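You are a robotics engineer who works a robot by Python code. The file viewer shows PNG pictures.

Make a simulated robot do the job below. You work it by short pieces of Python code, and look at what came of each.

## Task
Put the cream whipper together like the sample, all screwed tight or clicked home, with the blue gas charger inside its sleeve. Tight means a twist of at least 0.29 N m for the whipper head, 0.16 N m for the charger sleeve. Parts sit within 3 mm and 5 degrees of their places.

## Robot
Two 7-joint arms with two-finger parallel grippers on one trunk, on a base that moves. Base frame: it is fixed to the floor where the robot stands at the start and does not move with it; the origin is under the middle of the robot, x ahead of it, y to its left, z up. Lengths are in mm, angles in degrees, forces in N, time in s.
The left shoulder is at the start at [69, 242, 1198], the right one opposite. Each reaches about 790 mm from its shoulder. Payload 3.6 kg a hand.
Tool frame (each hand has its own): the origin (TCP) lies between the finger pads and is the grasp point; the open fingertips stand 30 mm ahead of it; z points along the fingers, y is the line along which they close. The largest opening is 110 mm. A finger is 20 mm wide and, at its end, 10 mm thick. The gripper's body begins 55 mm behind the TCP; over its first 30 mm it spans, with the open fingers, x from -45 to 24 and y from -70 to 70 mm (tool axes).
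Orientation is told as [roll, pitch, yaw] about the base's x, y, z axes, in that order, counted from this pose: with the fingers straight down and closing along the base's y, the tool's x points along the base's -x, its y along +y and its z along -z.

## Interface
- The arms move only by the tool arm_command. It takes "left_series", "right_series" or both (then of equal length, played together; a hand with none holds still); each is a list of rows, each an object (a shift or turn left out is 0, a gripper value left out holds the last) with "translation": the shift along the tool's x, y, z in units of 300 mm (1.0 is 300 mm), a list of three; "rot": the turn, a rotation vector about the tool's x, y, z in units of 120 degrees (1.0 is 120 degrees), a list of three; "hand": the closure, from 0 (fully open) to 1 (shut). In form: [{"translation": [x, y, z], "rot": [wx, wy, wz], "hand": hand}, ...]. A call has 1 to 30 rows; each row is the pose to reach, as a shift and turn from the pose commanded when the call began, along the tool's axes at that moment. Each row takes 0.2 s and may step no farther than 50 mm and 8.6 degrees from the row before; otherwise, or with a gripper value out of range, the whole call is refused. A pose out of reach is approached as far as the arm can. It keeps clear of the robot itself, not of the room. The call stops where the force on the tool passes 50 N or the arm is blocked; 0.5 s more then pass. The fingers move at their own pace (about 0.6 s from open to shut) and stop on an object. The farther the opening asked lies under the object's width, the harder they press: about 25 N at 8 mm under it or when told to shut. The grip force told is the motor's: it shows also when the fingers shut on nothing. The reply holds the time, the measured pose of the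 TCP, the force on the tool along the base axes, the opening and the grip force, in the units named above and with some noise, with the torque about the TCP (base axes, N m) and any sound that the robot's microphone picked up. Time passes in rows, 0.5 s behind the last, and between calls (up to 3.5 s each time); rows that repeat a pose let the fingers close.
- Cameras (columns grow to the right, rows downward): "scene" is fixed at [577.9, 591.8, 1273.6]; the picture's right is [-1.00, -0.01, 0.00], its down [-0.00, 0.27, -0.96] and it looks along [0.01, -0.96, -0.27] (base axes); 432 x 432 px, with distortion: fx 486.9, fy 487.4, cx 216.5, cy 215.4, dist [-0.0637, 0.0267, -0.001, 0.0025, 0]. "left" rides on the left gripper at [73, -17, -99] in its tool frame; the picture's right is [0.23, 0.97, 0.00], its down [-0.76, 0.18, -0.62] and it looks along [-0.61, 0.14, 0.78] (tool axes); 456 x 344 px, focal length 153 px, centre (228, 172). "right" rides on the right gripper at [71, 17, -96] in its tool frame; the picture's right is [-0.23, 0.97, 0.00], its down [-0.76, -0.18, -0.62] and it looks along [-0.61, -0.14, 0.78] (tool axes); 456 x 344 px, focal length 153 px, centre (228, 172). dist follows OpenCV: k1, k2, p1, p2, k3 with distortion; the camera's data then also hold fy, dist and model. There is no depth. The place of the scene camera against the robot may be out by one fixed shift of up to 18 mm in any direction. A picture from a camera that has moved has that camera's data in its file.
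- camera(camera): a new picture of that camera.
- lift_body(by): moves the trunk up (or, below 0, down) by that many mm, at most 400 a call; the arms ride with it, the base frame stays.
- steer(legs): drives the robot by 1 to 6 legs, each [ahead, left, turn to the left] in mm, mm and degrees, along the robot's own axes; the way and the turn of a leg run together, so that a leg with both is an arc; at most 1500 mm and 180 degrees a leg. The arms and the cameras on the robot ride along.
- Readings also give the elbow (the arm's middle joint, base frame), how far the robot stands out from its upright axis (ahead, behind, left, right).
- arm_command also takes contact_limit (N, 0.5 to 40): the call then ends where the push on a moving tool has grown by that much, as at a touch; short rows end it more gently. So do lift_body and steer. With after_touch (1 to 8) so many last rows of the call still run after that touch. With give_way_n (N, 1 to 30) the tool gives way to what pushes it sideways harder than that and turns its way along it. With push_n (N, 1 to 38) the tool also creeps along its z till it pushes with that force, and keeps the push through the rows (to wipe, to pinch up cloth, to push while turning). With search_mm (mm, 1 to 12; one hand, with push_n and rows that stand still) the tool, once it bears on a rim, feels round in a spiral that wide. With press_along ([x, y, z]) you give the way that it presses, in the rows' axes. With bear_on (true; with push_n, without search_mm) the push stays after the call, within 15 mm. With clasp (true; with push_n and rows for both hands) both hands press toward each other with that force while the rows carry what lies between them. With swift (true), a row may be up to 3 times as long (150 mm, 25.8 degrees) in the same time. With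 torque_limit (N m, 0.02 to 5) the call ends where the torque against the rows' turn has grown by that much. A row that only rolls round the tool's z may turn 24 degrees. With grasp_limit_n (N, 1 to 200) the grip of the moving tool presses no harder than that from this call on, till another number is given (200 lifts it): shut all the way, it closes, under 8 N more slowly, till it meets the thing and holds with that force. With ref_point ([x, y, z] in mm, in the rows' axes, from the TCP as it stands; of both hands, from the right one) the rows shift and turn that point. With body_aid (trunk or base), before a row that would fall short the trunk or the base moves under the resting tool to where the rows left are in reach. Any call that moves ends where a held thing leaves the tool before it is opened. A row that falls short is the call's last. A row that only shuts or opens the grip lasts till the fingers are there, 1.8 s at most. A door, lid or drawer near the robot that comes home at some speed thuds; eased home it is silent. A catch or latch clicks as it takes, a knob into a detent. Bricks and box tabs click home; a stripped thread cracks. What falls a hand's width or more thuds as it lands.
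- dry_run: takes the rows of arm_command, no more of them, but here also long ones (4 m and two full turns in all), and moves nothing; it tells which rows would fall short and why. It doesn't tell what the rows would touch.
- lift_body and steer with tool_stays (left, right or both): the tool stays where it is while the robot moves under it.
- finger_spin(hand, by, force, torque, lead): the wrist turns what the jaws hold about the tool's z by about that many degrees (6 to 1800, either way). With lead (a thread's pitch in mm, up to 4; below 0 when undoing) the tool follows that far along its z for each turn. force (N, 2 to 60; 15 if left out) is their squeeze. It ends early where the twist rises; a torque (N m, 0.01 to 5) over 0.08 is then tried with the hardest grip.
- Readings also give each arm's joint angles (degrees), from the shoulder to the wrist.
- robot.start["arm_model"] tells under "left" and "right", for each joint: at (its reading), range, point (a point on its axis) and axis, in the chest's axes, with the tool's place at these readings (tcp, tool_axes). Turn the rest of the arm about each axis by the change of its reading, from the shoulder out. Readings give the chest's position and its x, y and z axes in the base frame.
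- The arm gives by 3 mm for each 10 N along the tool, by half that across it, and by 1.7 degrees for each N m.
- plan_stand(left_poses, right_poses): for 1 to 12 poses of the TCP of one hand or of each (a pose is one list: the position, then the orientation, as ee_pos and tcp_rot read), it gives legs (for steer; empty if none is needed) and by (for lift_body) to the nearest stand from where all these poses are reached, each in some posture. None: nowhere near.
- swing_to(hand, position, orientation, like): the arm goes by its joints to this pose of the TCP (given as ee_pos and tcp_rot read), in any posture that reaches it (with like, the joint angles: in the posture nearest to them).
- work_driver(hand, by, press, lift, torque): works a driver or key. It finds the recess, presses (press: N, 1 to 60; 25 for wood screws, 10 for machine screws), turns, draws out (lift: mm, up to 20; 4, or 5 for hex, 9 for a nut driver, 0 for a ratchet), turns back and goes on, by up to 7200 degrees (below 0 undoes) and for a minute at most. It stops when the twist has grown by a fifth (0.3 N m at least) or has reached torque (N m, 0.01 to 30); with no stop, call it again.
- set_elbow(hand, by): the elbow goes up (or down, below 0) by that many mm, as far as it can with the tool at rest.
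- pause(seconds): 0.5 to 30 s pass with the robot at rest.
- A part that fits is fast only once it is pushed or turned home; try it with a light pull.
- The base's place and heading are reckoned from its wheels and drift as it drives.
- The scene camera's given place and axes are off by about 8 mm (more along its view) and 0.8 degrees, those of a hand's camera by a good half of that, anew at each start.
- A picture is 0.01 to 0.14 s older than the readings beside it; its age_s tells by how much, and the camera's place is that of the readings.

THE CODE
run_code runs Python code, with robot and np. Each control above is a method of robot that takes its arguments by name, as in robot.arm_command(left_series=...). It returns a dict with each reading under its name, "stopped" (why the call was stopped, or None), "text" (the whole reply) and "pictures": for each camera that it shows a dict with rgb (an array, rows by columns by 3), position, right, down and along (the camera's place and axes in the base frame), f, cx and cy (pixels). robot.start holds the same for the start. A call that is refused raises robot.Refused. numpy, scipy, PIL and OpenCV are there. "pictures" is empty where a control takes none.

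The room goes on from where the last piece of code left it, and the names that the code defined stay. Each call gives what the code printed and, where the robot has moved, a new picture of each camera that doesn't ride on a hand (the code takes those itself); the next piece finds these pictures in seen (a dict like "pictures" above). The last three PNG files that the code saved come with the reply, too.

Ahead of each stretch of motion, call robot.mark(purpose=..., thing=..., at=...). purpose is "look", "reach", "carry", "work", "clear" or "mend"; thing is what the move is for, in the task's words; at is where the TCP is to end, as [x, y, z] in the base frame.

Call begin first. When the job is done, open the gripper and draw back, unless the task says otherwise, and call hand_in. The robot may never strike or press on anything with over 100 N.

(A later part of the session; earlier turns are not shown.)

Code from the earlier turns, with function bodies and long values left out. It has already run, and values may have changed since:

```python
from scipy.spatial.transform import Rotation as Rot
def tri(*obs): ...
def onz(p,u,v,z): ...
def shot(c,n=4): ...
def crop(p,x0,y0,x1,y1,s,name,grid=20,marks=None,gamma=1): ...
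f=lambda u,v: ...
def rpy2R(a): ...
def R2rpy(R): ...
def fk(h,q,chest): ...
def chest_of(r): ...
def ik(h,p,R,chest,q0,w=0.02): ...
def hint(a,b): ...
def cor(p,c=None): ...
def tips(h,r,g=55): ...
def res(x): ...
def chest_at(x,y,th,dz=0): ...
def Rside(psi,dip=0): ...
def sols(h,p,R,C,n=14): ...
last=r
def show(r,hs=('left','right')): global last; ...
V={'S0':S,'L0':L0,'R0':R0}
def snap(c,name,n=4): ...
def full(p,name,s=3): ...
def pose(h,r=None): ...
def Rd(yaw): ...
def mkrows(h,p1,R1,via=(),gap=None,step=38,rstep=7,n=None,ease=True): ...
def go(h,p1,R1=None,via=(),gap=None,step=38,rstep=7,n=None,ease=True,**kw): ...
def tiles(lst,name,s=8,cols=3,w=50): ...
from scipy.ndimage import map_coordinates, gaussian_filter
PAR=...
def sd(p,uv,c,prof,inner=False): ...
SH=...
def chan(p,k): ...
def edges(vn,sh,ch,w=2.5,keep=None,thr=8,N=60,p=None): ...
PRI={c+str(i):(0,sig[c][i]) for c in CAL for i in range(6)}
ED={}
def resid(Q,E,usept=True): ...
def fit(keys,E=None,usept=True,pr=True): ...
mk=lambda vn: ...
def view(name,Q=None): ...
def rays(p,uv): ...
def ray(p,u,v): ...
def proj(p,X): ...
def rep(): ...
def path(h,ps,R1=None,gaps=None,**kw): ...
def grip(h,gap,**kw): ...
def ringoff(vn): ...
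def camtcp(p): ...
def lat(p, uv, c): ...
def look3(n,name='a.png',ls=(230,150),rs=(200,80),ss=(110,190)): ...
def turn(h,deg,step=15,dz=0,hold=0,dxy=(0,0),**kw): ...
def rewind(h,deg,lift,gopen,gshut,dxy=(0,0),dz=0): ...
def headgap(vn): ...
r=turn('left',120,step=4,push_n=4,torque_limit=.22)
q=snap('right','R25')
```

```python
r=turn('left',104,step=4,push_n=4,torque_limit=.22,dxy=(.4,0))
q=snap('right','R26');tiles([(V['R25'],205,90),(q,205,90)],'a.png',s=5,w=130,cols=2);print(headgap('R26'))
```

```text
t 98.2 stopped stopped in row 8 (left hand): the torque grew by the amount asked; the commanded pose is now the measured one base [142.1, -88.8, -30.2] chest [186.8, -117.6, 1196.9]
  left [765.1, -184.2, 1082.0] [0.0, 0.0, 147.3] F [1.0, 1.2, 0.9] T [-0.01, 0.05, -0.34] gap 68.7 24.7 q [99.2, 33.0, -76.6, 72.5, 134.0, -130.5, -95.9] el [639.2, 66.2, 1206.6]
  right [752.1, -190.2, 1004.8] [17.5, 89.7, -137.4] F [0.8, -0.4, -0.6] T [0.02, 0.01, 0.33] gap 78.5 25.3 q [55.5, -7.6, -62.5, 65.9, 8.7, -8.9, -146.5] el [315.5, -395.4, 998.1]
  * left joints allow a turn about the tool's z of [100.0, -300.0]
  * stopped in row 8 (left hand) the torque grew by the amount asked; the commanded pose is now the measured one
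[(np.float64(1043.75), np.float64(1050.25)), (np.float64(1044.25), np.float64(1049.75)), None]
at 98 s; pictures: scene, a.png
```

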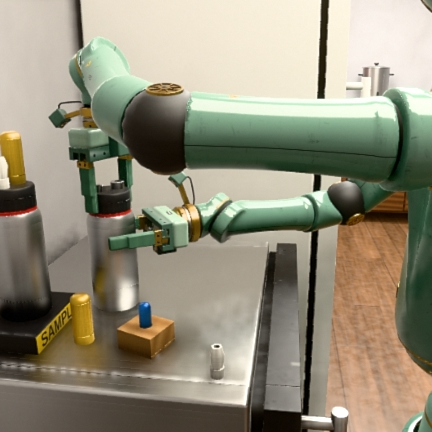

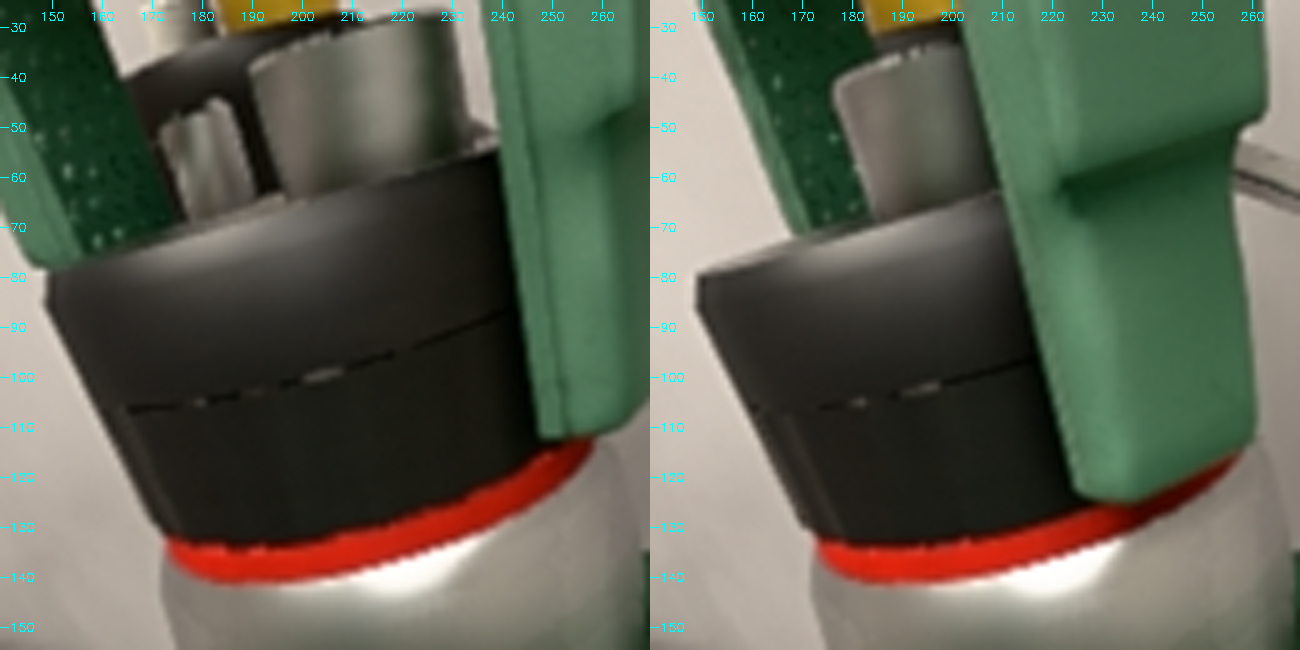

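```python
def tz(r):return (r['left_ft_torque'][2]-r['right_ft_torque'][2])/2
r=turn('left',2.4,step=1.2)
for i in range(6):
    if r['left_ft_torque'][2]>=.40 or r['stopped'] or 'sound' in r['text']:break
    r=turn('left',1.0,step=1.0)
print(tz(r))
```

```text
t 99.1 stopped None base [142.1, -88.7, -30.2] chest [186.7, -117.5, 1197.0]
  left [766.1, -184.9, 1083.0] [0.0, 0.0, 145.9] F [0.4, 0.5, 2.5] T [0.01, -0.07, 0.35] gap 68.7 25.2 q [99.0, 32.9, -76.3, 72.2, 133.9, -130.8, -97.2] el [640.7, 66.8, 1206.8]
  right [752.5, -189.9, 1004.8] [14.8, 89.7, -141.0] F [1.1, 0.6, -0.1] T [0.02, 0.06, -0.29] gap 78.5 25.1 q [54.2, -8.5, -60.9, 66.1, 7.5, -10.0, -147.0] el [314.7, -390.8, 995.0]
  * left joints allow a turn about the tool's z of [90.0, -300.0]
t 99.9 stopped None base [142.1, -88.8, -30.2] chest [186.9, -117.5, 1196.9]
  left [766.1, -184.9, 1082.9] [0.0, 0.0, 145.0] F [0.7, 0.0, 0.0] T [0.03, -0.03, 0.34] gap 68.7 25.0 q [98.9, 32.9, -76.1, 72.3, 133.9, -131.0, -97.9] el [640.7, 66.8, 1206.8]
  right [752.5, -189.9, 1004.8] [17.2, 89.6, -138.8] F [-0.2, 2.5, -1.0] T [-0.01, 0.0, -0.28] gap 78.5 25.2 q [54.1, -8.5, -60.8, 66.2, 7.4, -10.1, -147.0] el [314.7, -390.8, 995.0]
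  * left joints allow a turn about the tool's z of [90.0, -310.0]
t 100.3 stopped None base [142.1, -88.8, -30.2] chest [186.9, -117.5, 1196.9]
  left [766.1, -185.0, 1082.9] [0.0, 0.1, 144.4] F [0.2, -0.7, 0.8] T [-0.02, -0.05, 0.42] gap 68.7 25.0 q [98.8, 32.9, -75.9, 72.3, 133.9, -131.1, -98.5] el [633.7, 65.3, 1206.3]
  right [752.6, -189.9, 1004.8] [17.9, 89.5, -138.3] F [-0.8, 3.2, 1.1] T [-0.04, 0.09, -0.4] gap 78.5 24.7 q [54.1, -8.5, -60.7, 66.2, 7.4, -10.2, -147.0] el [314.7, -390.8, 995.0]
  * left joints allow a turn about the tool's z of [90.0, -310.0]
0.41000000000000003
at 100 s; pictures: scene
```

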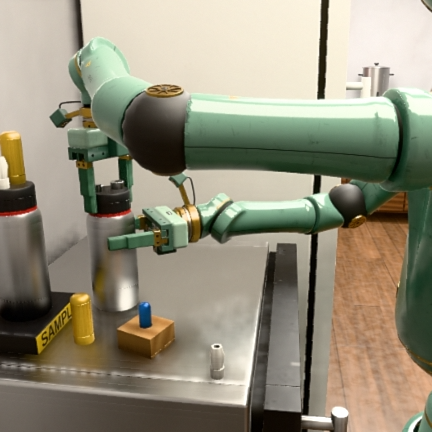

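```python
r=turn('left',1.2,step=1.2,hold=1)
robot.mark(purpose='clear',thing='whipper head',at=[765,-184,1135])
grip('left',90)
look3(27);full(V['L27'],'b.png')
tiles([(V['L9'],405,180),(V['L9'],368,225),(V['L11'],365,148),(V['L11'],342,190),(V['L1'],313,93),(V['L1'],307,130),(V['S1'],145,315),(V['S1'],82,318),(V['R11'],195,140)],'c.png',s=7,w=64)
```

```text
t 100.7 stopped None base [142.1, -88.8, -30.2] chest [186.8, -117.5, 1197.0]
  left [766.1, -185.1, 1082.9] [0.0, -0.1, 143.1] F [-0.4, -1.1, 0.3] T [-0.04, -0.01, 0.48] gap 68.7 24.8 q [98.7, 32.9, -75.6, 72.2, 133.9, -131.3, -99.6] el [633.7, 65.3, 1206.3]
  right [752.6, -190.0, 1004.8] [17.7, 89.6, -138.5] F [1.2, 2.7, 0.4] T [-0.01, -0.05, -0.52] gap 78.5 24.6 q [53.9, -8.6, -60.6, 66.2, 7.2, -10.3, -147.0] el [315.1, -388.8, 992.7]
  * left joints allow a turn about the tool's z of [90.0, -310.0]
t 101.5 stopped None base [142.1, -88.8, -30.2] chest [186.8, -117.6, 1197.0]
  left [765.8, -185.2, 1083.2] [0.2, -0.1, 142.0] F [-0.1, 0.5, -0.1] T [0.02, 0.02, 0.02] gap 89.8 0.0 q [98.6, 32.8, -75.4, 72.2, 134.0, -131.6, -100.4] el [637.2, 66.6, 1204.4]
  * left_mean force [0.06, -0.27, -0.25]
  * right_mean force [0.44, 2.12, -0.19]
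  * left joints allow a turn about the tool's z of [90.0, -310.0]
at 102 s; pictures: scene, a.png, b.png, c.png
```

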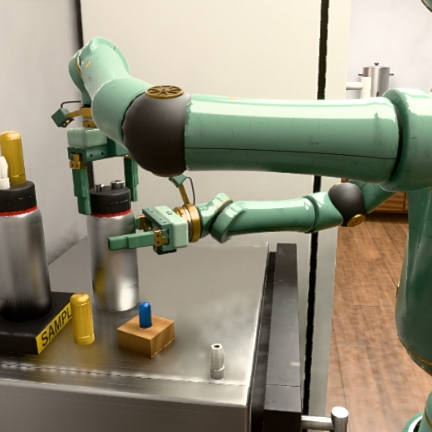

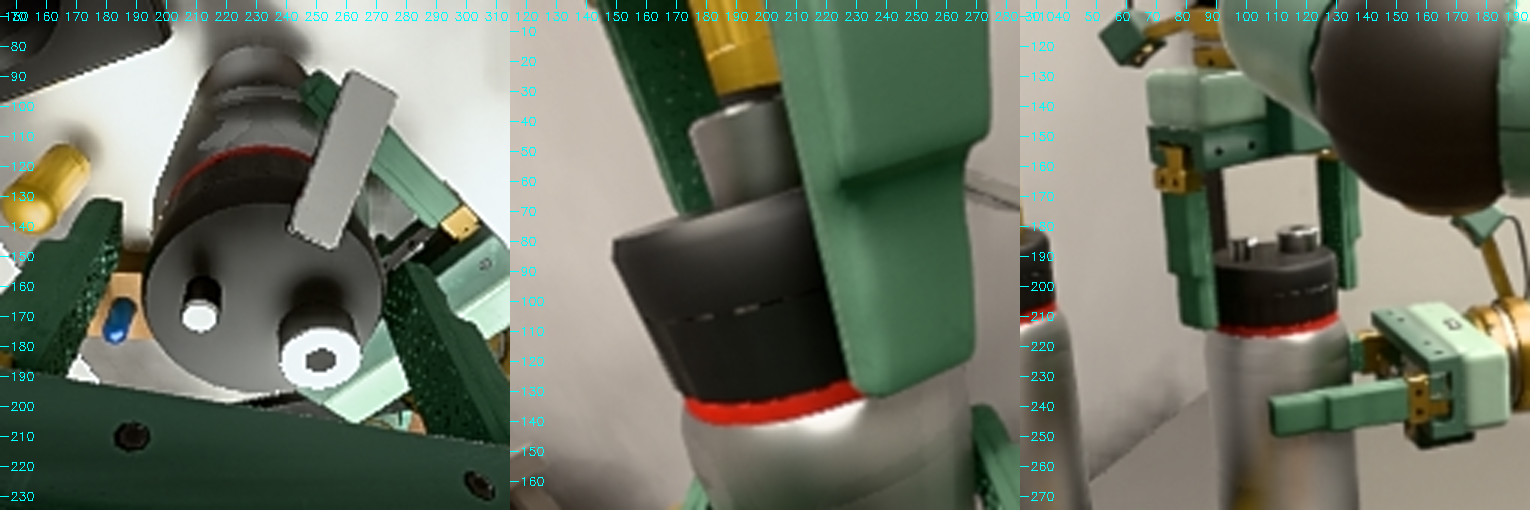

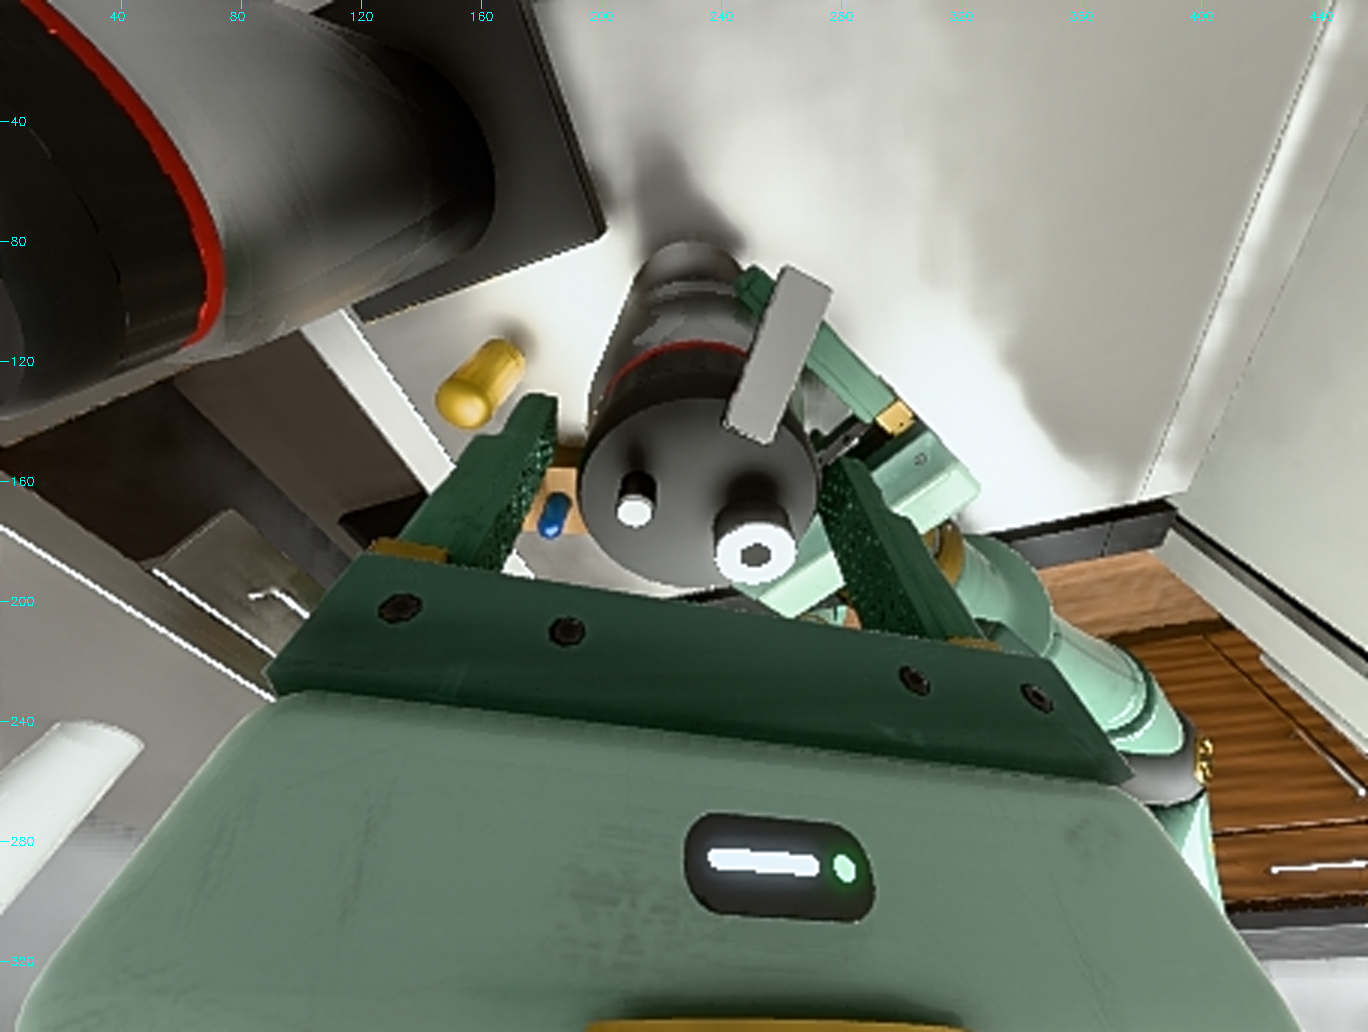

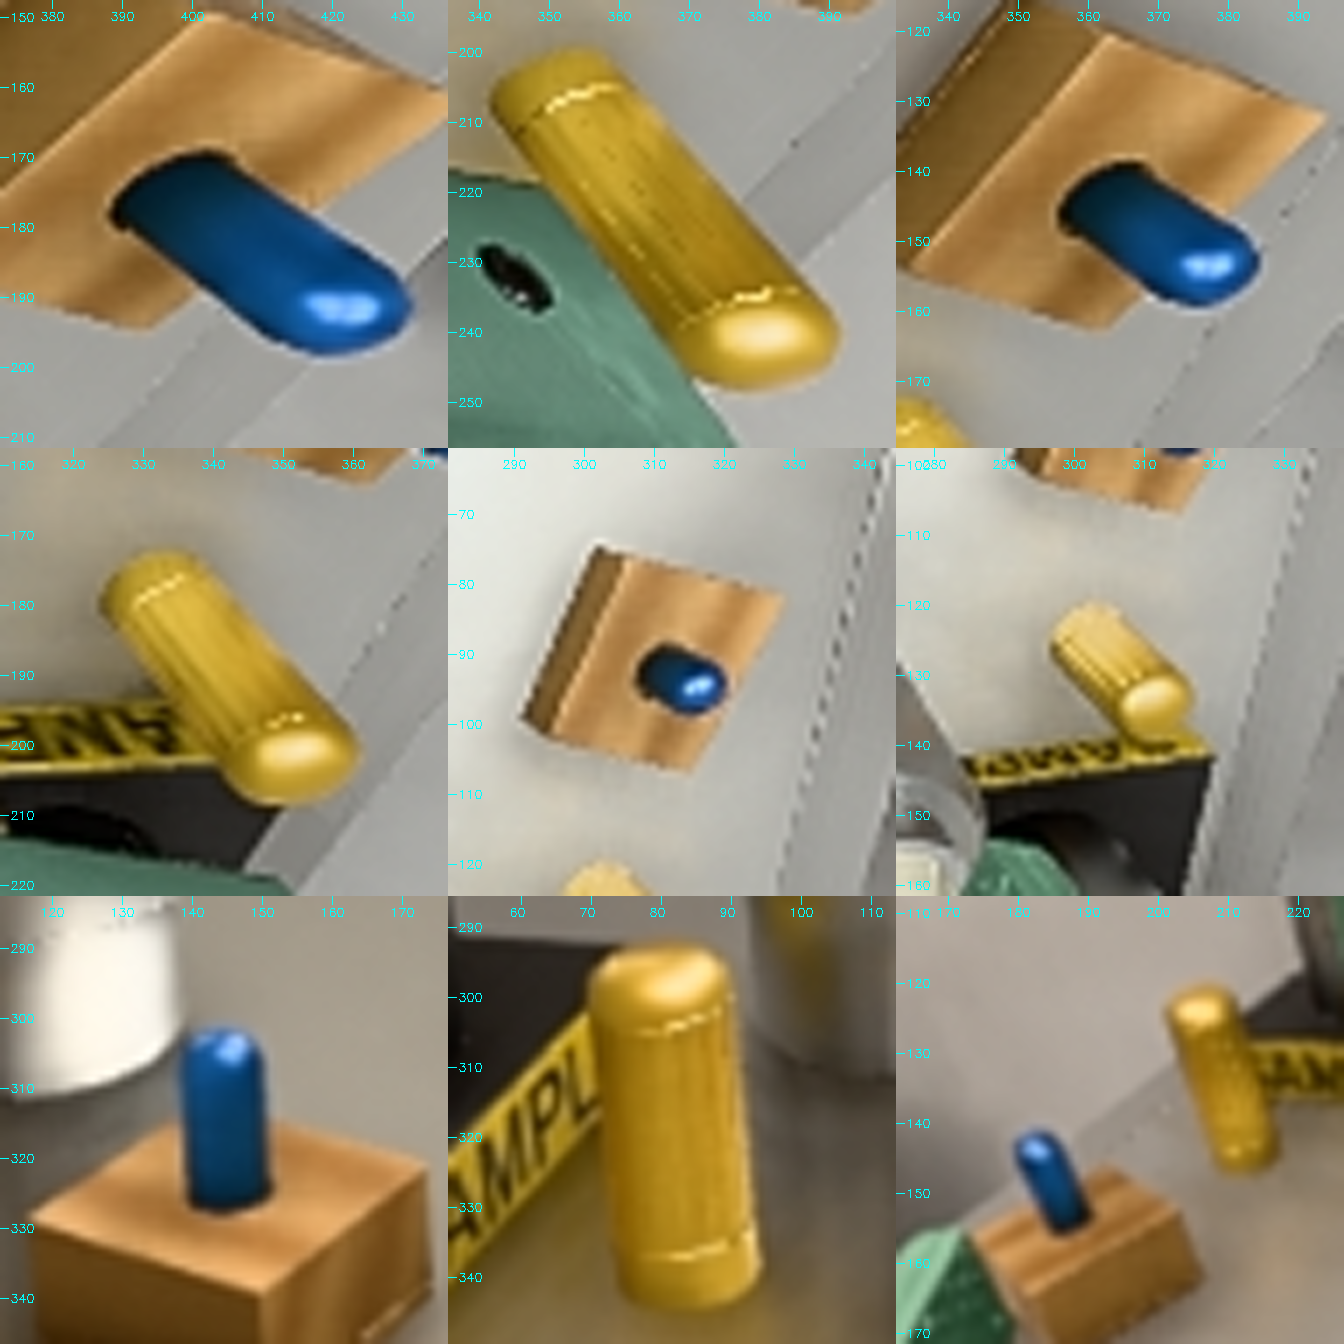

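```python
view0=view
def view(name,Q=None):
    Q=Q or PAR;q=view0(name,Q)
    if name+'_0' in Q:q['position']=q['position']+[Q[name+'_%d'%i] for i in range(3)]
    return q
def addview(n):
    for i in range(3):
        k=n+'_%d'%i
        if k not in PAR:PAR[k]=0.;PRI[k]=(0,.7)
def dome(r,z1,rr):return [(r-rr+rr*np.cos(a),z1-rr+rr*np.sin(a)) for a in np.radians([0,22,45,68,88])]
PAR.update(cx=691.,cy=-46.,cz=950.,cr=9.,ex=786.,ey=-54.,ez=958.,er=15.,wx=752.,wy=-195.,wz=1092.,px=778.,py=-173.,pz=1091.5,ux=765.,uy=-184.,uz=1049.)
SH['chg']=lambda Q:((Q['cx'],Q['cy']),[(Q['cr'],Q['cz']-36)]+dome(Q['cr'],Q['cz'],8))
SH['slv']=lambda Q:((Q['ex'],Q['ey']),[(Q['er'],Q['zt'])]+dome(Q['er'],Q['ez'],8))
SH['wtop']=lambda Q:((Q['wx'],Q['wy']),[(Q['vr'],Q['wz'])]);SH['whole']=lambda Q:((Q['wx'],Q['wy']),[(Q['vri'],Q['wz'])])
SH['ptop']=lambda Q:((Q['px'],Q['py']),[(Q['pr'],Q['pz'])]);PAR['pr']=4.3
def upper(vn,c,z):
    p=view(vn);a,b=proj(p,[[*c,z],[*c,z+10]]);d=b-a
    return lambda u,v:(u-a[0])*d[0]+(v-a[1])*d[1]>0
print(onz(view('L27'),251.3,184.5,1092),onz(view('L27'),211.3,169.7,1091.5))
PAR['wx'],PAR['wy']=onz(view('L27'),251.3,184.5,1092)[:2];PAR['px'],PAR['py']=onz(view('L27'),211.3,169.7,1091.5)[:2]
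for it in range(2):
    for vn in('L9','L11','L1','S1','R11','L27'):
        ED[vn,'chg']=edges(vn,'chg','nr',keep=upper(vn,(PAR['cx'],PAR['cy']),922))
        kp={'L9':lambda u,v:(v<217)|(u>372),'L11':lambda u,v:(v<190)|(u>342),'L1':lambda u,v:v<134,'S1':lambda u,v:(u>76)|(v>318),'R11':lambda u,v:(v<127)|(v>139)|(u<208)}.get(vn)
        ED[vn,'slv']=edges(vn,'slv','yel',keep=kp)
    ED['L27','wtop']=edges('L27','wtop','lum');ED['L27','whole']=edges('L27','whole','dark');ED['L27','ptop']=edges('L27','ptop','lum')
    ED['L27','hd']=edges('L27','hd','dark',keep=lambda u,v:(u<240)&((v>155)|(v<128)),w=2)
    ED['R27','hd']=edges('R27','hd','nr',keep=lambda u,v:(u<170)&(v>85))
    fit(['cx','cy','cz','cr','ex','ey','ez','er','wx','wy','px','py','pr','ux','uy'],[e for k,e in ED.items() if k[1] in('chg','slv') or k[0] in('L27','R27')],False)
for n in set(k[0] for k in ED):
    if n[0]!='S':addview(n)
PRI['uz']=(1049,1.5);PRI['wz']=(1092,1.5);PRI['pz']=(1091.5,1.5)
keys=[k for k in PAR if k not in('br','qx','qy','qz','scenek')]
import time;t0=time.time();fit(keys);print(time.time()-t0)
tiles([(V['L27'],232,165,mk('L27')),(V['S27'],110,190,proj(view('S27'),[[PAR[a+b] for b in 'xyz'] for a in 'wp'])),(V['R27'],190,60,proj(view('R27'),[[PAR['wx']+11*np.cos(a),PAR['wy']+11*np.sin(a),PAR['wz']] for a in np.arange(0,6.2,.3)])),(V['R17'],40,295)],'a.png',s=7,w=84,cols=2)
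```

```text
[ 750.4 -196.8 1092. ] [ 777.3 -174.3 1091.5]
cost 207.5 cx=693.45(0.10) cy=-45.47(0.13) cz=948.34(0.16) cr=8.58(0.07) ex=789.42(0.12) ey=-57.04(0.16) ez=954.65(0.15) er=14.33(0.10) wx=750.18(0.09) wy=-196.79(0.08) px=777.35(0.14) py=-174.26(0.14) pr=4.78(0.10) ux=764.77(0.12) uy=-185.66(0.13)
cost 237.1 cx=693.56(0.10) cy=-45.44(0.13) cz=947.81(0.14) cr=8.63(0.08) ex=789.53(0.12) ey=-57.62(0.13) ez=954.45(0.19) er=14.05(0.10) wx=750.17(0.09) wy=-196.78(0.08) px=777.28(0.15) py=-174.14(0.15) pr=4.64(0.11) ux=764.62(0.11) uy=-185.74(0.13)
cost 244.0 zt=881.18(0.18) gx=585.47(0.32) gy=-384.73(0.31) gro=34.16(0.10) gri=26.51(0.09) gh=3.68(0.22) hx=602.98(0.32) hy=-243.43(0.32) hr=34.40(0.12) hh=32.34(0.32) vx=590.75(0.32) vy=-255.13(0.33) vz=924.19(0.29) vr=11.10(0.06) vri=4.32(0.05) sx=615.28(0.42) sy=-231.20(0.41) sz=923.70(0.41) bx=764.18(0.46) by=-184.66(0.44) bz=1066.76(0.39) nr=24.73(0.17) nri=20.81(0.10) nx=590.61(0.75) ny=33.44(0.76) nz=925.42(0.74) ox=2.93(0.95) oy=-1.47(0.97) oth=-0.16(0.13) scene0=-11.65(1.85) scene1=8.42(1.77) scene2=8.96(6.08) scene3=-0.90(0.12) scene4=0.39(0.13) scene5=0.73(0.13) left0=-3.03(0.56) left1=0.33(0.50) left2=-3.29(0.72) left3=0.42(0.12) left4=-0.24(0.09) left5=0.25(0.08) right0=1.34(0.55) right1=-0.63(0.49) right2=-13.80(0.93) right3=0.05(0.14) right4=0.02(0.15) right5=-0.04(0.09) scenef=0.09(0.77) sceneu=-0.42(0.50) scenev=-0.58(0.50) leftf=-0.13(0.27) leftk=-0.06(0.07) leftu=-0.10(0.29) leftv=-0.48(0.35) rightf=-0.28(0.38) rightk=-0.02(0.17) rightu=-0.25(0.38) rightv=0.06(0.36) kx=762.07(0.49) ky=-184.22(0.47) kz=1074.76(0.34) ux=764.57(0.53) uy=-186.05(0.54) uz=1050.00(0.60) ur=35.48(0.31) cx=693.75(0.50) cy=-46.02(0.48) cz=948.52(0.30) cr=8.56(0.07) ex=789.75(0.50) ey=-59.08(0.52) ez=955.05(0.33) er=14.11(0.10) wx=750.56(0.83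) wy=-196.14(0.56) wz=1092.51(0.86) px=777.74(1.12) py=-173.56(0.87) pz=1092.05(1.50) pr=4.64(0.14) L5_0=-0.45(0.41) L5_1=-0.05(0.38) L5_2=-1.07(0.41) L9_0=-1.11(0.33) L9_1=-0.46(0.31) L9_2=0.72(0.36) R11_0=-0.18(0.56) R11_1=0.25(0.60) R11_2=0.65(0.50) L2_0=0.22(0.35) L2_1=0.42(0.33) L2_2=-0.48(0.39) R1_0=0.02(0.47) R1_1=-0.29(0.38) R1_2=0.73(0.45) L3_0=0.23(0.39) L3_1=1.50(0.37) L3_2=0.29(0.41) L27_0=-0.17(0.58) L27_1=-0.27(0.57) L27_2=-0.39(0.53) L0_0=0.64(0.63) L0_1=-0.27(0.64) L0_2=0.45(0.64) L1_0=-0.29(0.46) L1_1=0.38(0.41) L1_2=0.14(0.49) R27_0=-0.29(0.65) R27_1=0.58(0.63) R27_2=0.39(0.58) R0_0=-0.60(0.63) R0_1=0.25(0.64) R0_2=-0.65(0.66) L8_0=-0.07(0.43) L8_1=-0.52(0.39) L8_2=0.39(0.49) L11_0=1.01(0.42) L11_1=-1.18(0.43) L11_2=0.00(0.44)
8.758598804473877
at 102 s; pictures: a.png
```

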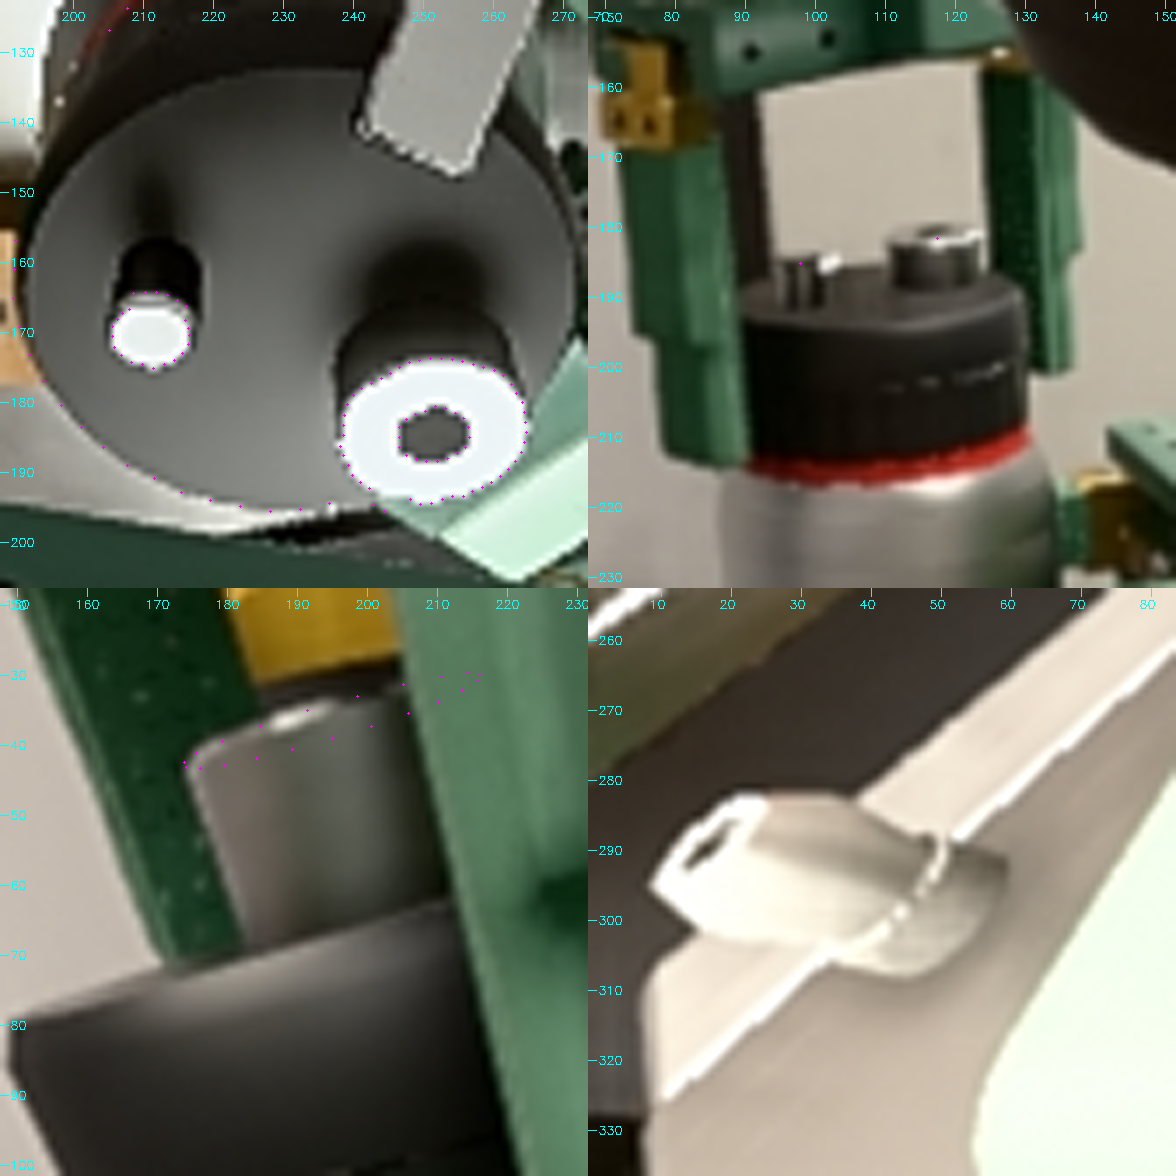

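```python
p0=pose('left')[0];nx,ny=PAR['nx'],PAR['ny']
tgt=[nx,ny,950];via=[[p0[0],p0[1],1190],[740,-150,1200],[nx,ny,1160],[nx,ny,1060]]
rows=mkrows('left',tgt,Rd(-105),via)
for row in rows[5:]:row['hand']=1-50/110
print(len(rows),robot.dry_run(left_series=rows)['text'])
def preview(h,rows):
    C=chest_of(last);q=np.array(last[h+'_joint angles']);pa,Ra=pose(h)
    for row in rows:
        P_=pa+Ra@np.array(row['translation'])*300;R_=Ra@Rot.from_rotvec(np.array(row['rot'])*120,degrees=True).as_matrix()
        q,e=ik(h,P_,R_,C,q);print(P_.round(),R2rpy(R_)[2].round(),q.round(),fk(h,q,C)[2][3].round(),round(e,1))
preview('left',rows)
```

```text
21 every row is in reach
[ 765. -185. 1100.] 146.0 [ 101.   33.  -77.   71.  137. -133.  -96.] [ 638.   65. 1217.] 0.0
[ 764. -183. 1117.] 150.0 [ 104.   33.  -79.   70.  140. -134.  -92.] [ 637.   65. 1230.] 0.0
[ 761. -178. 1135.] 155.0 [ 107.   33.  -81.   71.  143. -134.  -86.] [ 635.   70. 1244.] 0.0
[ 754. -169. 1150.] 159.0 [ 111.   35.  -84.   73.  147. -135.  -80.] [ 633.   80. 1257.] 0.0
[ 742. -155. 1162.] 164.0 [ 114.   38.  -86.   78.  150. -134.  -74.] [ 630.   98. 1268.] 0.0
[ 729. -138. 1167.] 170.0 [ 116.   42.  -88.   83.  152. -133.  -67.] [ 626.  120. 1275.] 0.0
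[ 713. -119. 1168.] 176.0 [ 119.   46.  -91.   90.  153. -132.  -60.] [ 621.  144. 1279.] 0.0
[ 697.  -99. 1165.] -178.0 [ 121.   50.  -93.   97.  154. -130.  -53.] [ 614.  168. 1280.] 0.0
[ 681.  -78. 1158.] -172.0 [ 123.   55.  -94.  103.  154. -128.  -46.] [ 606.  193. 1278.] 0.0
[ 665.  -58. 1149.] -165.0 [ 125.   59.  -96.  110.  153. -126.  -38.] [ 597.  216. 1274.] 0.0
[ 649.  -38. 1137.] -158.0 [ 126.   64.  -98.  116.  152. -125.  -31.] [ 587.  238. 1266.] 0.0
[ 634.  -20. 1122.] -151.0 [ 126.   69.  -99.  121.  150. -123.  -25.] [ 577.  258. 1257.] 0.0
[ 621.   -4. 1104.] -145.0 [ 126.   73. -100.  126.  148. -121.  -19.] [ 566.  276. 1245.] 0.0
[ 611.    9. 1084.] -139.0 [ 125.   77. -102.  131.  144. -119.  -14.] [ 556.  290. 1234.] 0.0
[ 603.   19. 1064.] -133.0 [ 123.   80. -103.  134.  140. -117.   -9.] [ 547.  301. 1223.] 0.0
[ 597.   25. 1042.] -127.0 [ 120.   82. -105.  136.  135. -113.   -6.] [ 540.  309. 1215.] 0.0
[ 594.   30. 1022.] -122.0 [ 118.   83. -107.  137.  129. -110.   -3.] [ 536.  313. 1208.] 0.0
[ 592.   32. 1003.] -118.0 [ 115.   84. -109.  138.  124. -106.    0.] [ 534.  315. 1204.] 0.0
[591.  33. 984.] -113.0 [ 113.   84. -110.  138.  119. -103.    3.] [ 534.  316. 1200.] 0.0
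[591.  33. 967.] -109.0 [ 111.   84. -112.  138.  114.  -99.    6.] [ 535.  315. 1197.] 0.0
[591.  33. 950.] -105.0 [ 108.   83. -114.  137.  110.  -96.    9.] [ 537.  313. 1194.] 0.0
at 102 s; pictures: scene
```

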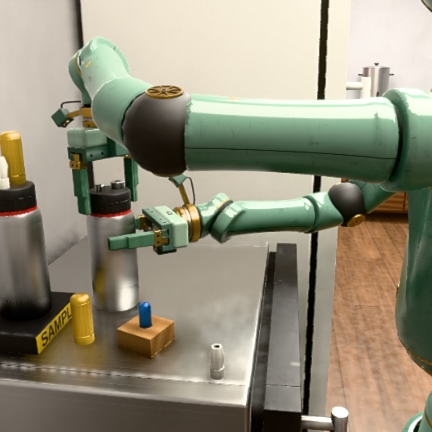

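```python
robot.mark(purpose='reach',thing='white nozzle',at=[nx,ny,918])
r=robot.arm_command(left_series=rows);show(r)
p=snap('left','L28');q=snap('right','R28');s_=snap('scene','S28');tiles([(p,230,145),(q,45,295),(s_,217,350),(q,195,60)],'a.png',s=7,w=84,cols=2)
```

```text
t 106.2 stopped None base [142.1, -88.8, -30.2] chest [186.7, -117.6, 1197.0]
  left [590.5, 31.8, 949.6] [0.1, 0.1, -105.0] F [-0.4, -0.3, -0.1] T [0.0, -0.02, 0.02] gap 49.7 0.1 q [105.5, 83.3, -110.4, 137.5, 110.0, -96.6, 9.6] el [535.7, 314.1, 1193.6]
  right [752.2, -190.3, 1004.8] [14.7, 89.6, -140.8] F [0.9, -0.2, 0.3] T [-0.02, 0.07, 0.01] gap 78.5 25.4 q [54.9, -8.0, -61.7, 66.1, 8.2, -9.6, -146.7] el [316.6, -395.8, 993.0]
  * left joints allow a turn about the tool's z of [180.0, -160.0]
at 106 s; pictures: scene, a.png
```

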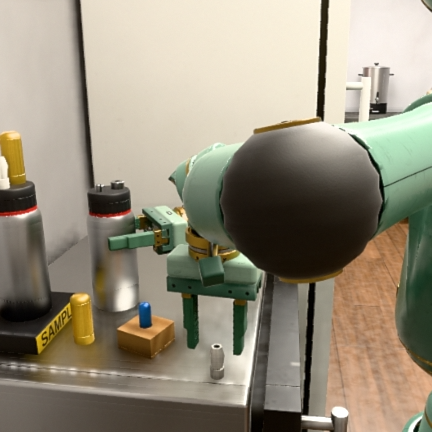

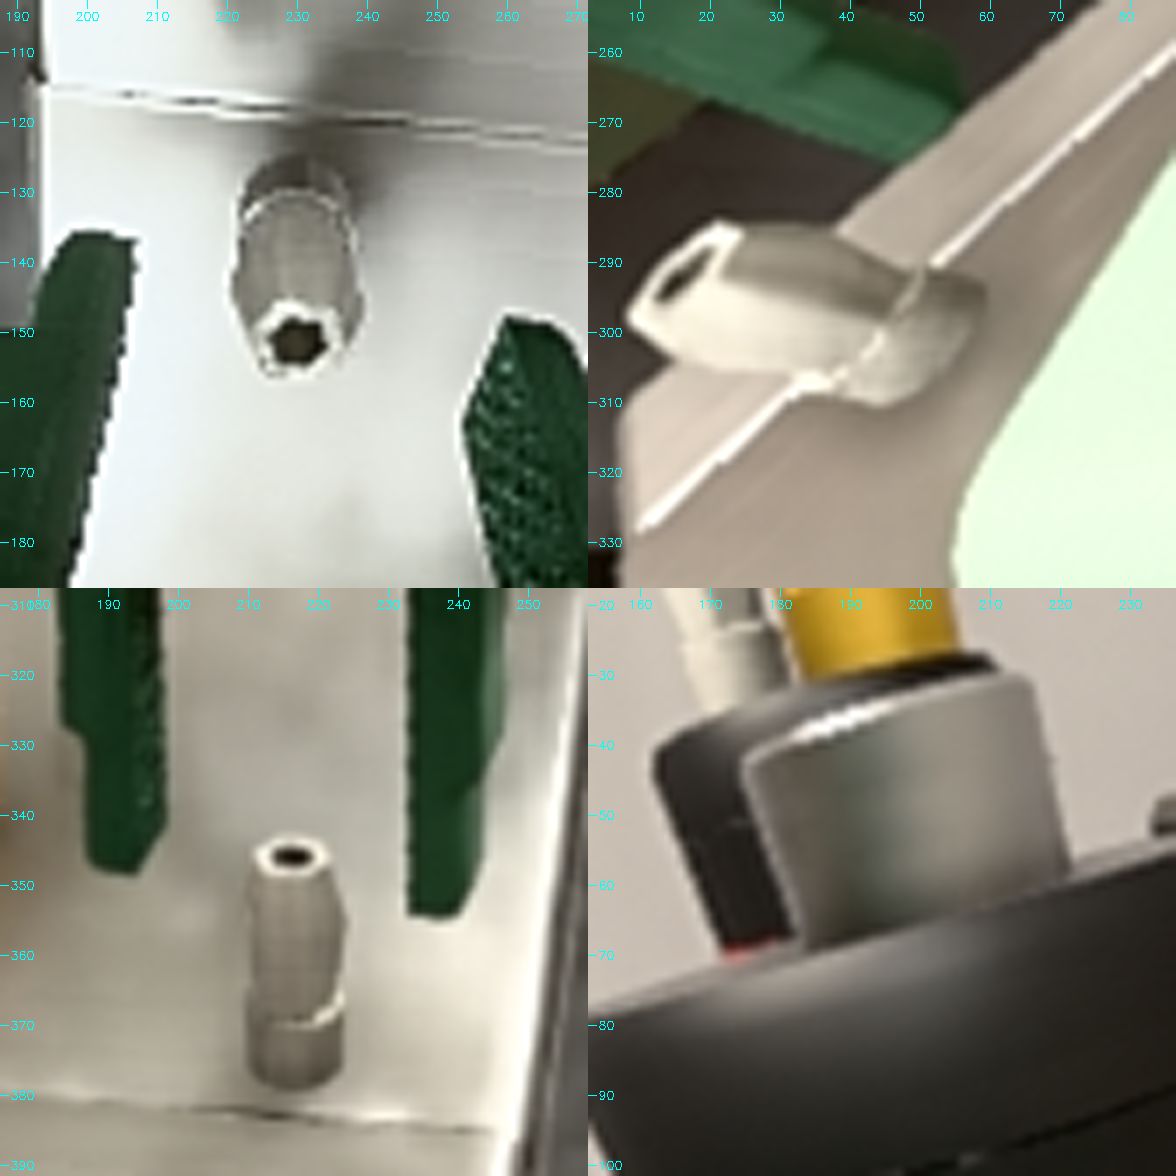

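```python
def best(h,vn):
    r=V[vn]['r'];return (np.array(r[h+'_ee_pos'])+camtcp(V[vn])[0]+fk(h,r[h+'_joint angles'],chest_of(r))[0]-[.4,0,.7])/3
c=onz(view('L28'),229.9,151.2,PAR['nz']);tc=camtcp(V['L28'])[0];d=c-tc;print(c,tc,best('left','L28'),d)
p0=pose('left')[0];x,y=p0[:2]+d[:2]
assert np.linalg.norm(d[:2])<4
path('left',[[x,y,z] for z in[938,925,918.5]],Rd(-105),gaps=[40,32,32])
grip('left',0,grasp_limit_n=40)
p=snap('left','L29');q=snap('right','R29');s_=snap('scene','S29');tiles([(p,230,155),(q,45,295),(s_,217,350)],'a.png',s=6,w=84,cols=3)
print(onz(view('L29'),229.9,170,PAR['nz']),camtcp(V['L29'])[0],best('left','L29'))
```

```text
[589.1  35.5 925.4] [590.53918228  33.62930378 950.4610697 ] [590.11769545  32.70737343 950.23811141] [ -1.43918228   1.87069622 -25.0610697 ]
t 107.2 stopped None base [142.1, -88.8, -30.2] chest [186.7, -117.6, 1197.0]
  left [588.8, 35.2, 920.6] [0.1, 0.1, -105.0] F [-0.3, 0.1, -0.8] T [0.01, 0.0, -0.02] gap 32.0 0.0 q [100.6, 82.6, -112.4, 136.3, 102.3, -90.8, 7.8] el [539.2, 308.8, 1187.1]
  * left joints allow a turn about the tool's z of [180.0, -160.0]
t 107.8 stopped None base [142.1, -88.8, -30.2] chest [186.7, -117.6, 1197.0]
  left [588.5, 35.0, 921.1] [0.0, 0.1, -105.0] F [0.3, 0.3, -1.2] T [0.03, 0.0, 0.0] gap 18.9 25.0 q [100.6, 82.6, -112.4, 136.4, 102.4, -90.9, 7.8] el [539.2, 308.8, 1187.1]
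  * left_mean force [-0.31, 0.02, 0.28]
  * right_mean force [0.44, -0.22, -0.23]
  * left joints allow a turn about the tool's z of [180.0, -160.0]
[586.8  38.2 925.4] [588.56912551  36.72537467 921.54358242] [587.92735024  35.71042428 920.9203868 ]
at 108 s; pictures: scene, a.png
```

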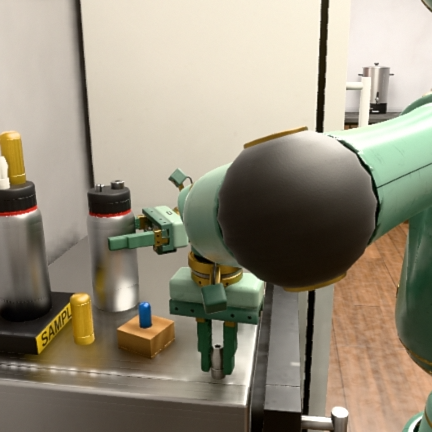

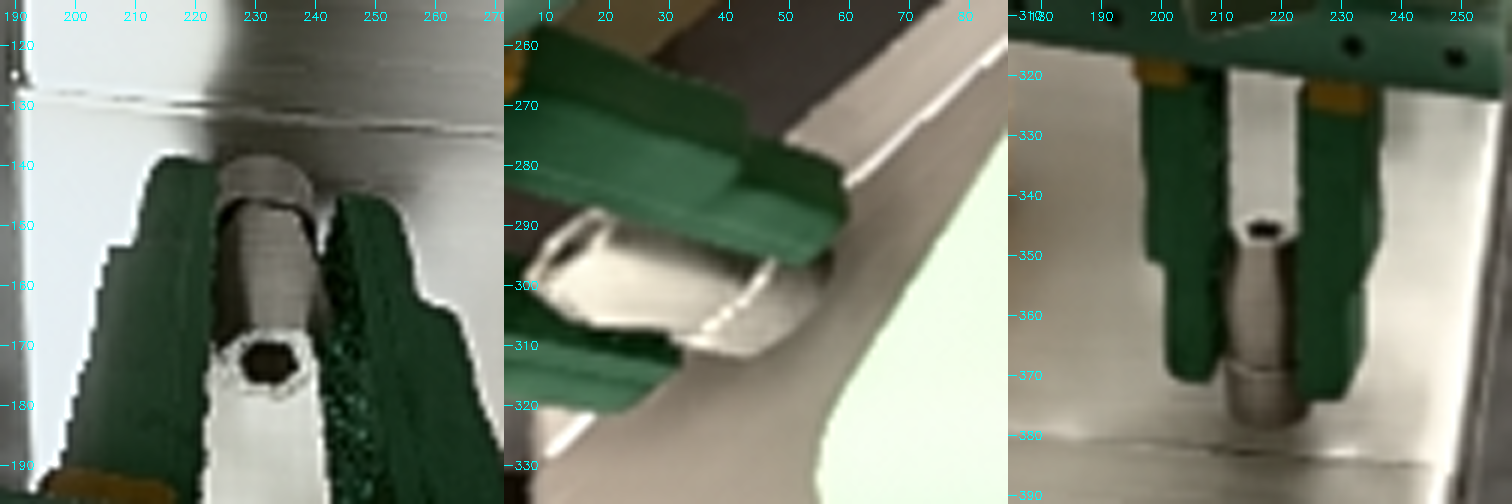

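```python
c=onz(view('L29'),232.4,172.8,PAR['nz']+.5);off=c-camtcp(V['L29'])[0];print(off)
p0=pose('left')[0];tgt=np.array([PAR['px']-off[0],PAR['py']-off[1],1141])
robot.mark(purpose='carry',thing='white nozzle',at=[tgt[0],tgt[1],1122])
def carry(tgt,R1,via,step=30,lead=(5,)):
    p0,Ra=pose('left');rows=mkrows('left',tgt,R1,via,step=step)
    rows=[{'translation':(Ra.T@[0,0,z]/300).tolist()} for z in lead]+rows+rows[-1:]
    r=robot.arm_command(left_series=rows);show(r,('left',));return r
r=carry(tgt,Rd(-105),[[p0[0],p0[1],1080],[640,-20,1200],[tgt[0]-15,tgt[1]+15,1200]])
p=snap('left','L30');q=snap('right','R30');s_=snap('scene','S30');tiles([(p,230,145),(q,195,35),(s_,100,170)],'a.png',s=8,w=84,cols=2)
```

```text
[ 0.13087449 -1.12537467  4.35641758]
t 112.3 stopped None base [142.1, -88.8, -30.2] chest [186.4, -117.5, 1197.3]
  left [777.5, -169.2, 1139.8] [0.0, 0.1, -105.0] F [-0.4, -0.1, -0.7] T [0.0, -0.02, 0.01] gap 18.9 25.0 q [116.7, 33.1, -97.5, 66.9, 145.4, -122.1, 1.3] el [625.9, 74.0, 1281.1]
  * left joints allow a turn about the tool's z of [200.0, -190.0]
at 112 s; pictures: scene, a.png
```

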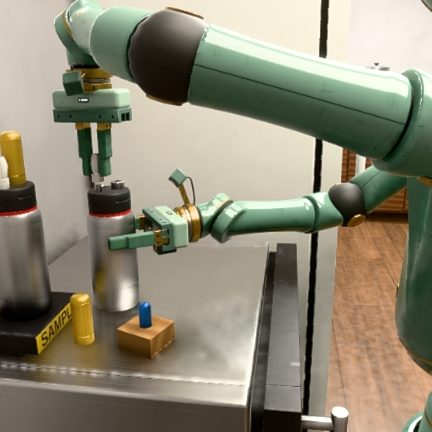

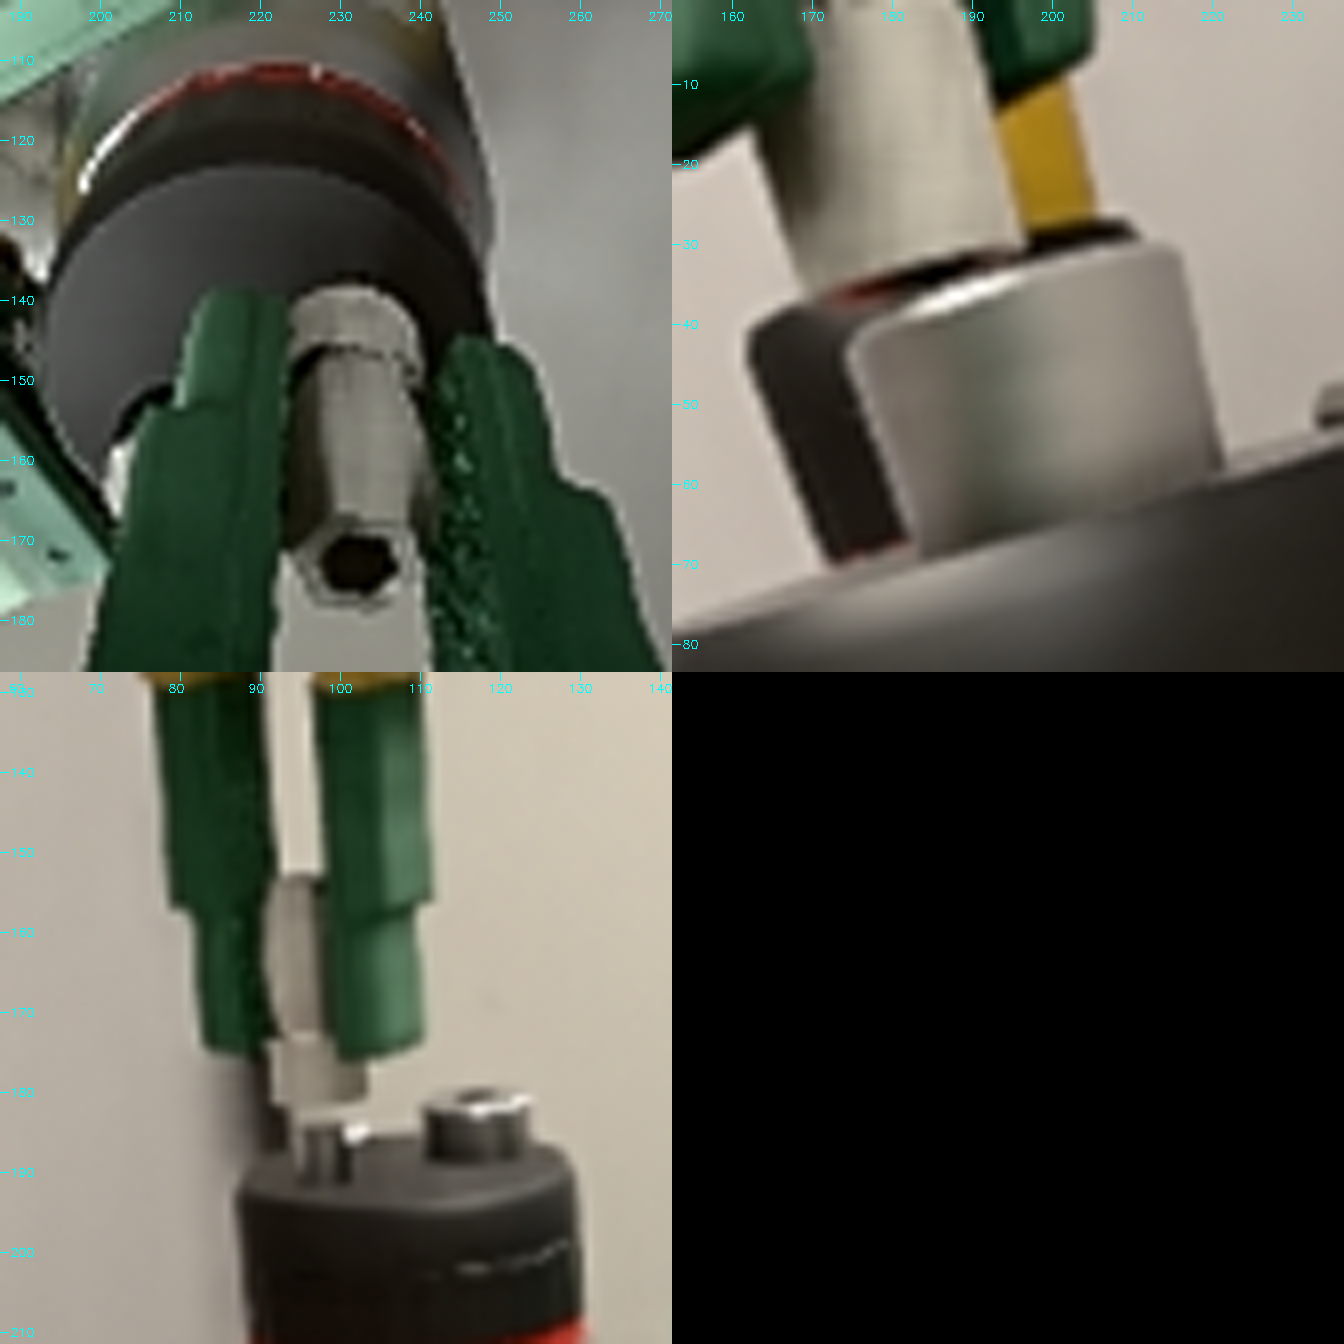

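```python
def scan(vn,c,z0,z1,ch='lum',w=18):
    # picture sampled on the upright plane through c that faces the camera; s>0 is to the left
    p=view(vn);d=np.array(c,float)-p['position'][:2];d/=np.linalg.norm(d);l=np.array([-d[1],d[0]])
    ss=np.arange(-w,w+.01,.05);I=chan(p,ch);o=0;zs=np.linspace(z0,z1,7)
    for z in zs:
        uv=proj(p,np.c_[c[0]+ss*l[0],c[1]+ss*l[1],np.full(len(ss),z)]);o=o+map_coordinates(I,[uv[:,1],uv[:,0]],order=3,mode='nearest')/len(zs)
    from scipy.signal import find_peaks
    g=np.gradient(gaussian_filter(o,4),ss);j,_=find_peaks(abs(g),height=abs(g).max()*.15)
    print(vn,(z0,z1),'left',l.round(2),[(round(float(ss[i]),2),round(float(g[i]))) for i in j]);return l
W_=(PAR['wx'],PAR['wy']);P_=(PAR['px'],PAR['py'])
scan('R30',W_,1085,1090);scan('R30',P_,1103,1107,'nb');scan('S30',P_,1086,1089);scan('S30',W_,1088,1091);scan('S30',P_,1102,1105,'yel');scan('S30',P_,1102,1105)
scan('R30',(764.6,-185.5),1070,1077,w=40)
print(best('left','L30'),camtcp(V['L30'])[0])
sv=dict(PAR);PAR['ur']=34.7
for it in range(2):fit(['ux','uy'],[edges('L30','hd','nr',keep=lambda u,v:(v<140)|(u<200),w=2)],False)
PAR.update(sv)
```

```text
R30 (1085, 1090) left [-0.55  0.84] [(-11.8, -65), (10.35, -110), (16.25, 160)]
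R30 (1103, 1107) left [-0.57  0.82] [(-13.85, 84), (-7.45, -105), (7.25, 22), (11.25, -134)]
S30 (1086, 1089) left [0.97 0.24] [(-7.4, 7), (-5.1, -27), (-2.15, 27), (0.95, -15), (3.8, 27), (6.0, -23), (15.4, 11)]
S30 (1088, 1091) left [0.98 0.2 ] [(-9.9, -34), (-6.25, -9), (-1.65, 18), (1.75, -27), (7.8, -12), (11.35, 54)]
S30 (1102, 1105) left [0.97 0.24] [(-14.5, -1), (-11.0, -1), (-8.55, -1), (-5.6, 1), (-0.25, 0), (2.95, 0), (9.25, -2), (15.5, 1)]
S30 (1102, 1105) left [0.97 0.24] [(-9.65, -53), (7.1, 15), (9.25, -63), (12.75, 15), (14.85, 13)]
R30 (1070, 1077) left [-0.56  0.83] [(-35.45, -59), (35.85, 127)]
[ 776.90954071 -169.09471654 1139.34615398] [ 777.49239794 -168.29222273 1138.3587549 ]
cost 39.4 ux=764.91(0.20) uy=-184.24(0.18)
cost 45.5 ux=764.79(0.19) uy=-183.65(0.20)
at 112 s; pictures: none, as the robot has not moved
```

```python
p0=pose('left')[0];x,y=p0[:2]+[.55,-2.8]
r=path('left',[[x,y,z] for z in np.r_[1138,np.arange(1136.5,1119,-1.2)]],Rd(-105),contact_limit=5)
p=snap('left','L31');q=snap('right','R31');s_=snap('scene','S31');tiles([(p,230,145),(q,195,35),(s_,100,170)],'a.png',s=6,w=84,cols=3)
scan('R31',W_,1085,1090);scan('R31',P_,1098,1100,'nb');
```

```text
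t 114.3 stopped stopped in row 7 (left hand): the force on the tool changed by as much as was asked; the commanded pose now lies on the row's line, as far along as the tool got base [142.1, -88.8, -30.2] chest [186.6, -117.7, 1197.3]
  left [778.0, -175.1, 1133.4] [0.0, 0.1, -105.0] F [-0.4, 0.3, 0.7] T [0.02, -0.01, -0.02] gap 18.8 25.1 q [115.9, 32.4, -97.3, 66.4, 144.5, -121.5, 1.1] el [626.4, 72.1, 1275.7]
  * left joints allow a turn about the tool's z of [200.0, -190.0]
  * stopped in row 7 (left hand) the force on the tool changed by as much as was asked; the commanded pose now lies on the row's line, as far along as the tool got
R31 (1085, 1090) left [-0.55  0.84] [(-11.9, -63), (9.25, 24), (10.3, -108), (16.2, 155)]
R31 (1098, 1100) left [-0.57  0.82] [(-13.9, 97), (-11.55, -87), (-2.35, 15), (0.55, 18), (2.4, 19), (7.5, -87), (11.3, -15)]
at 114 s; pictures: scene, a.png
```

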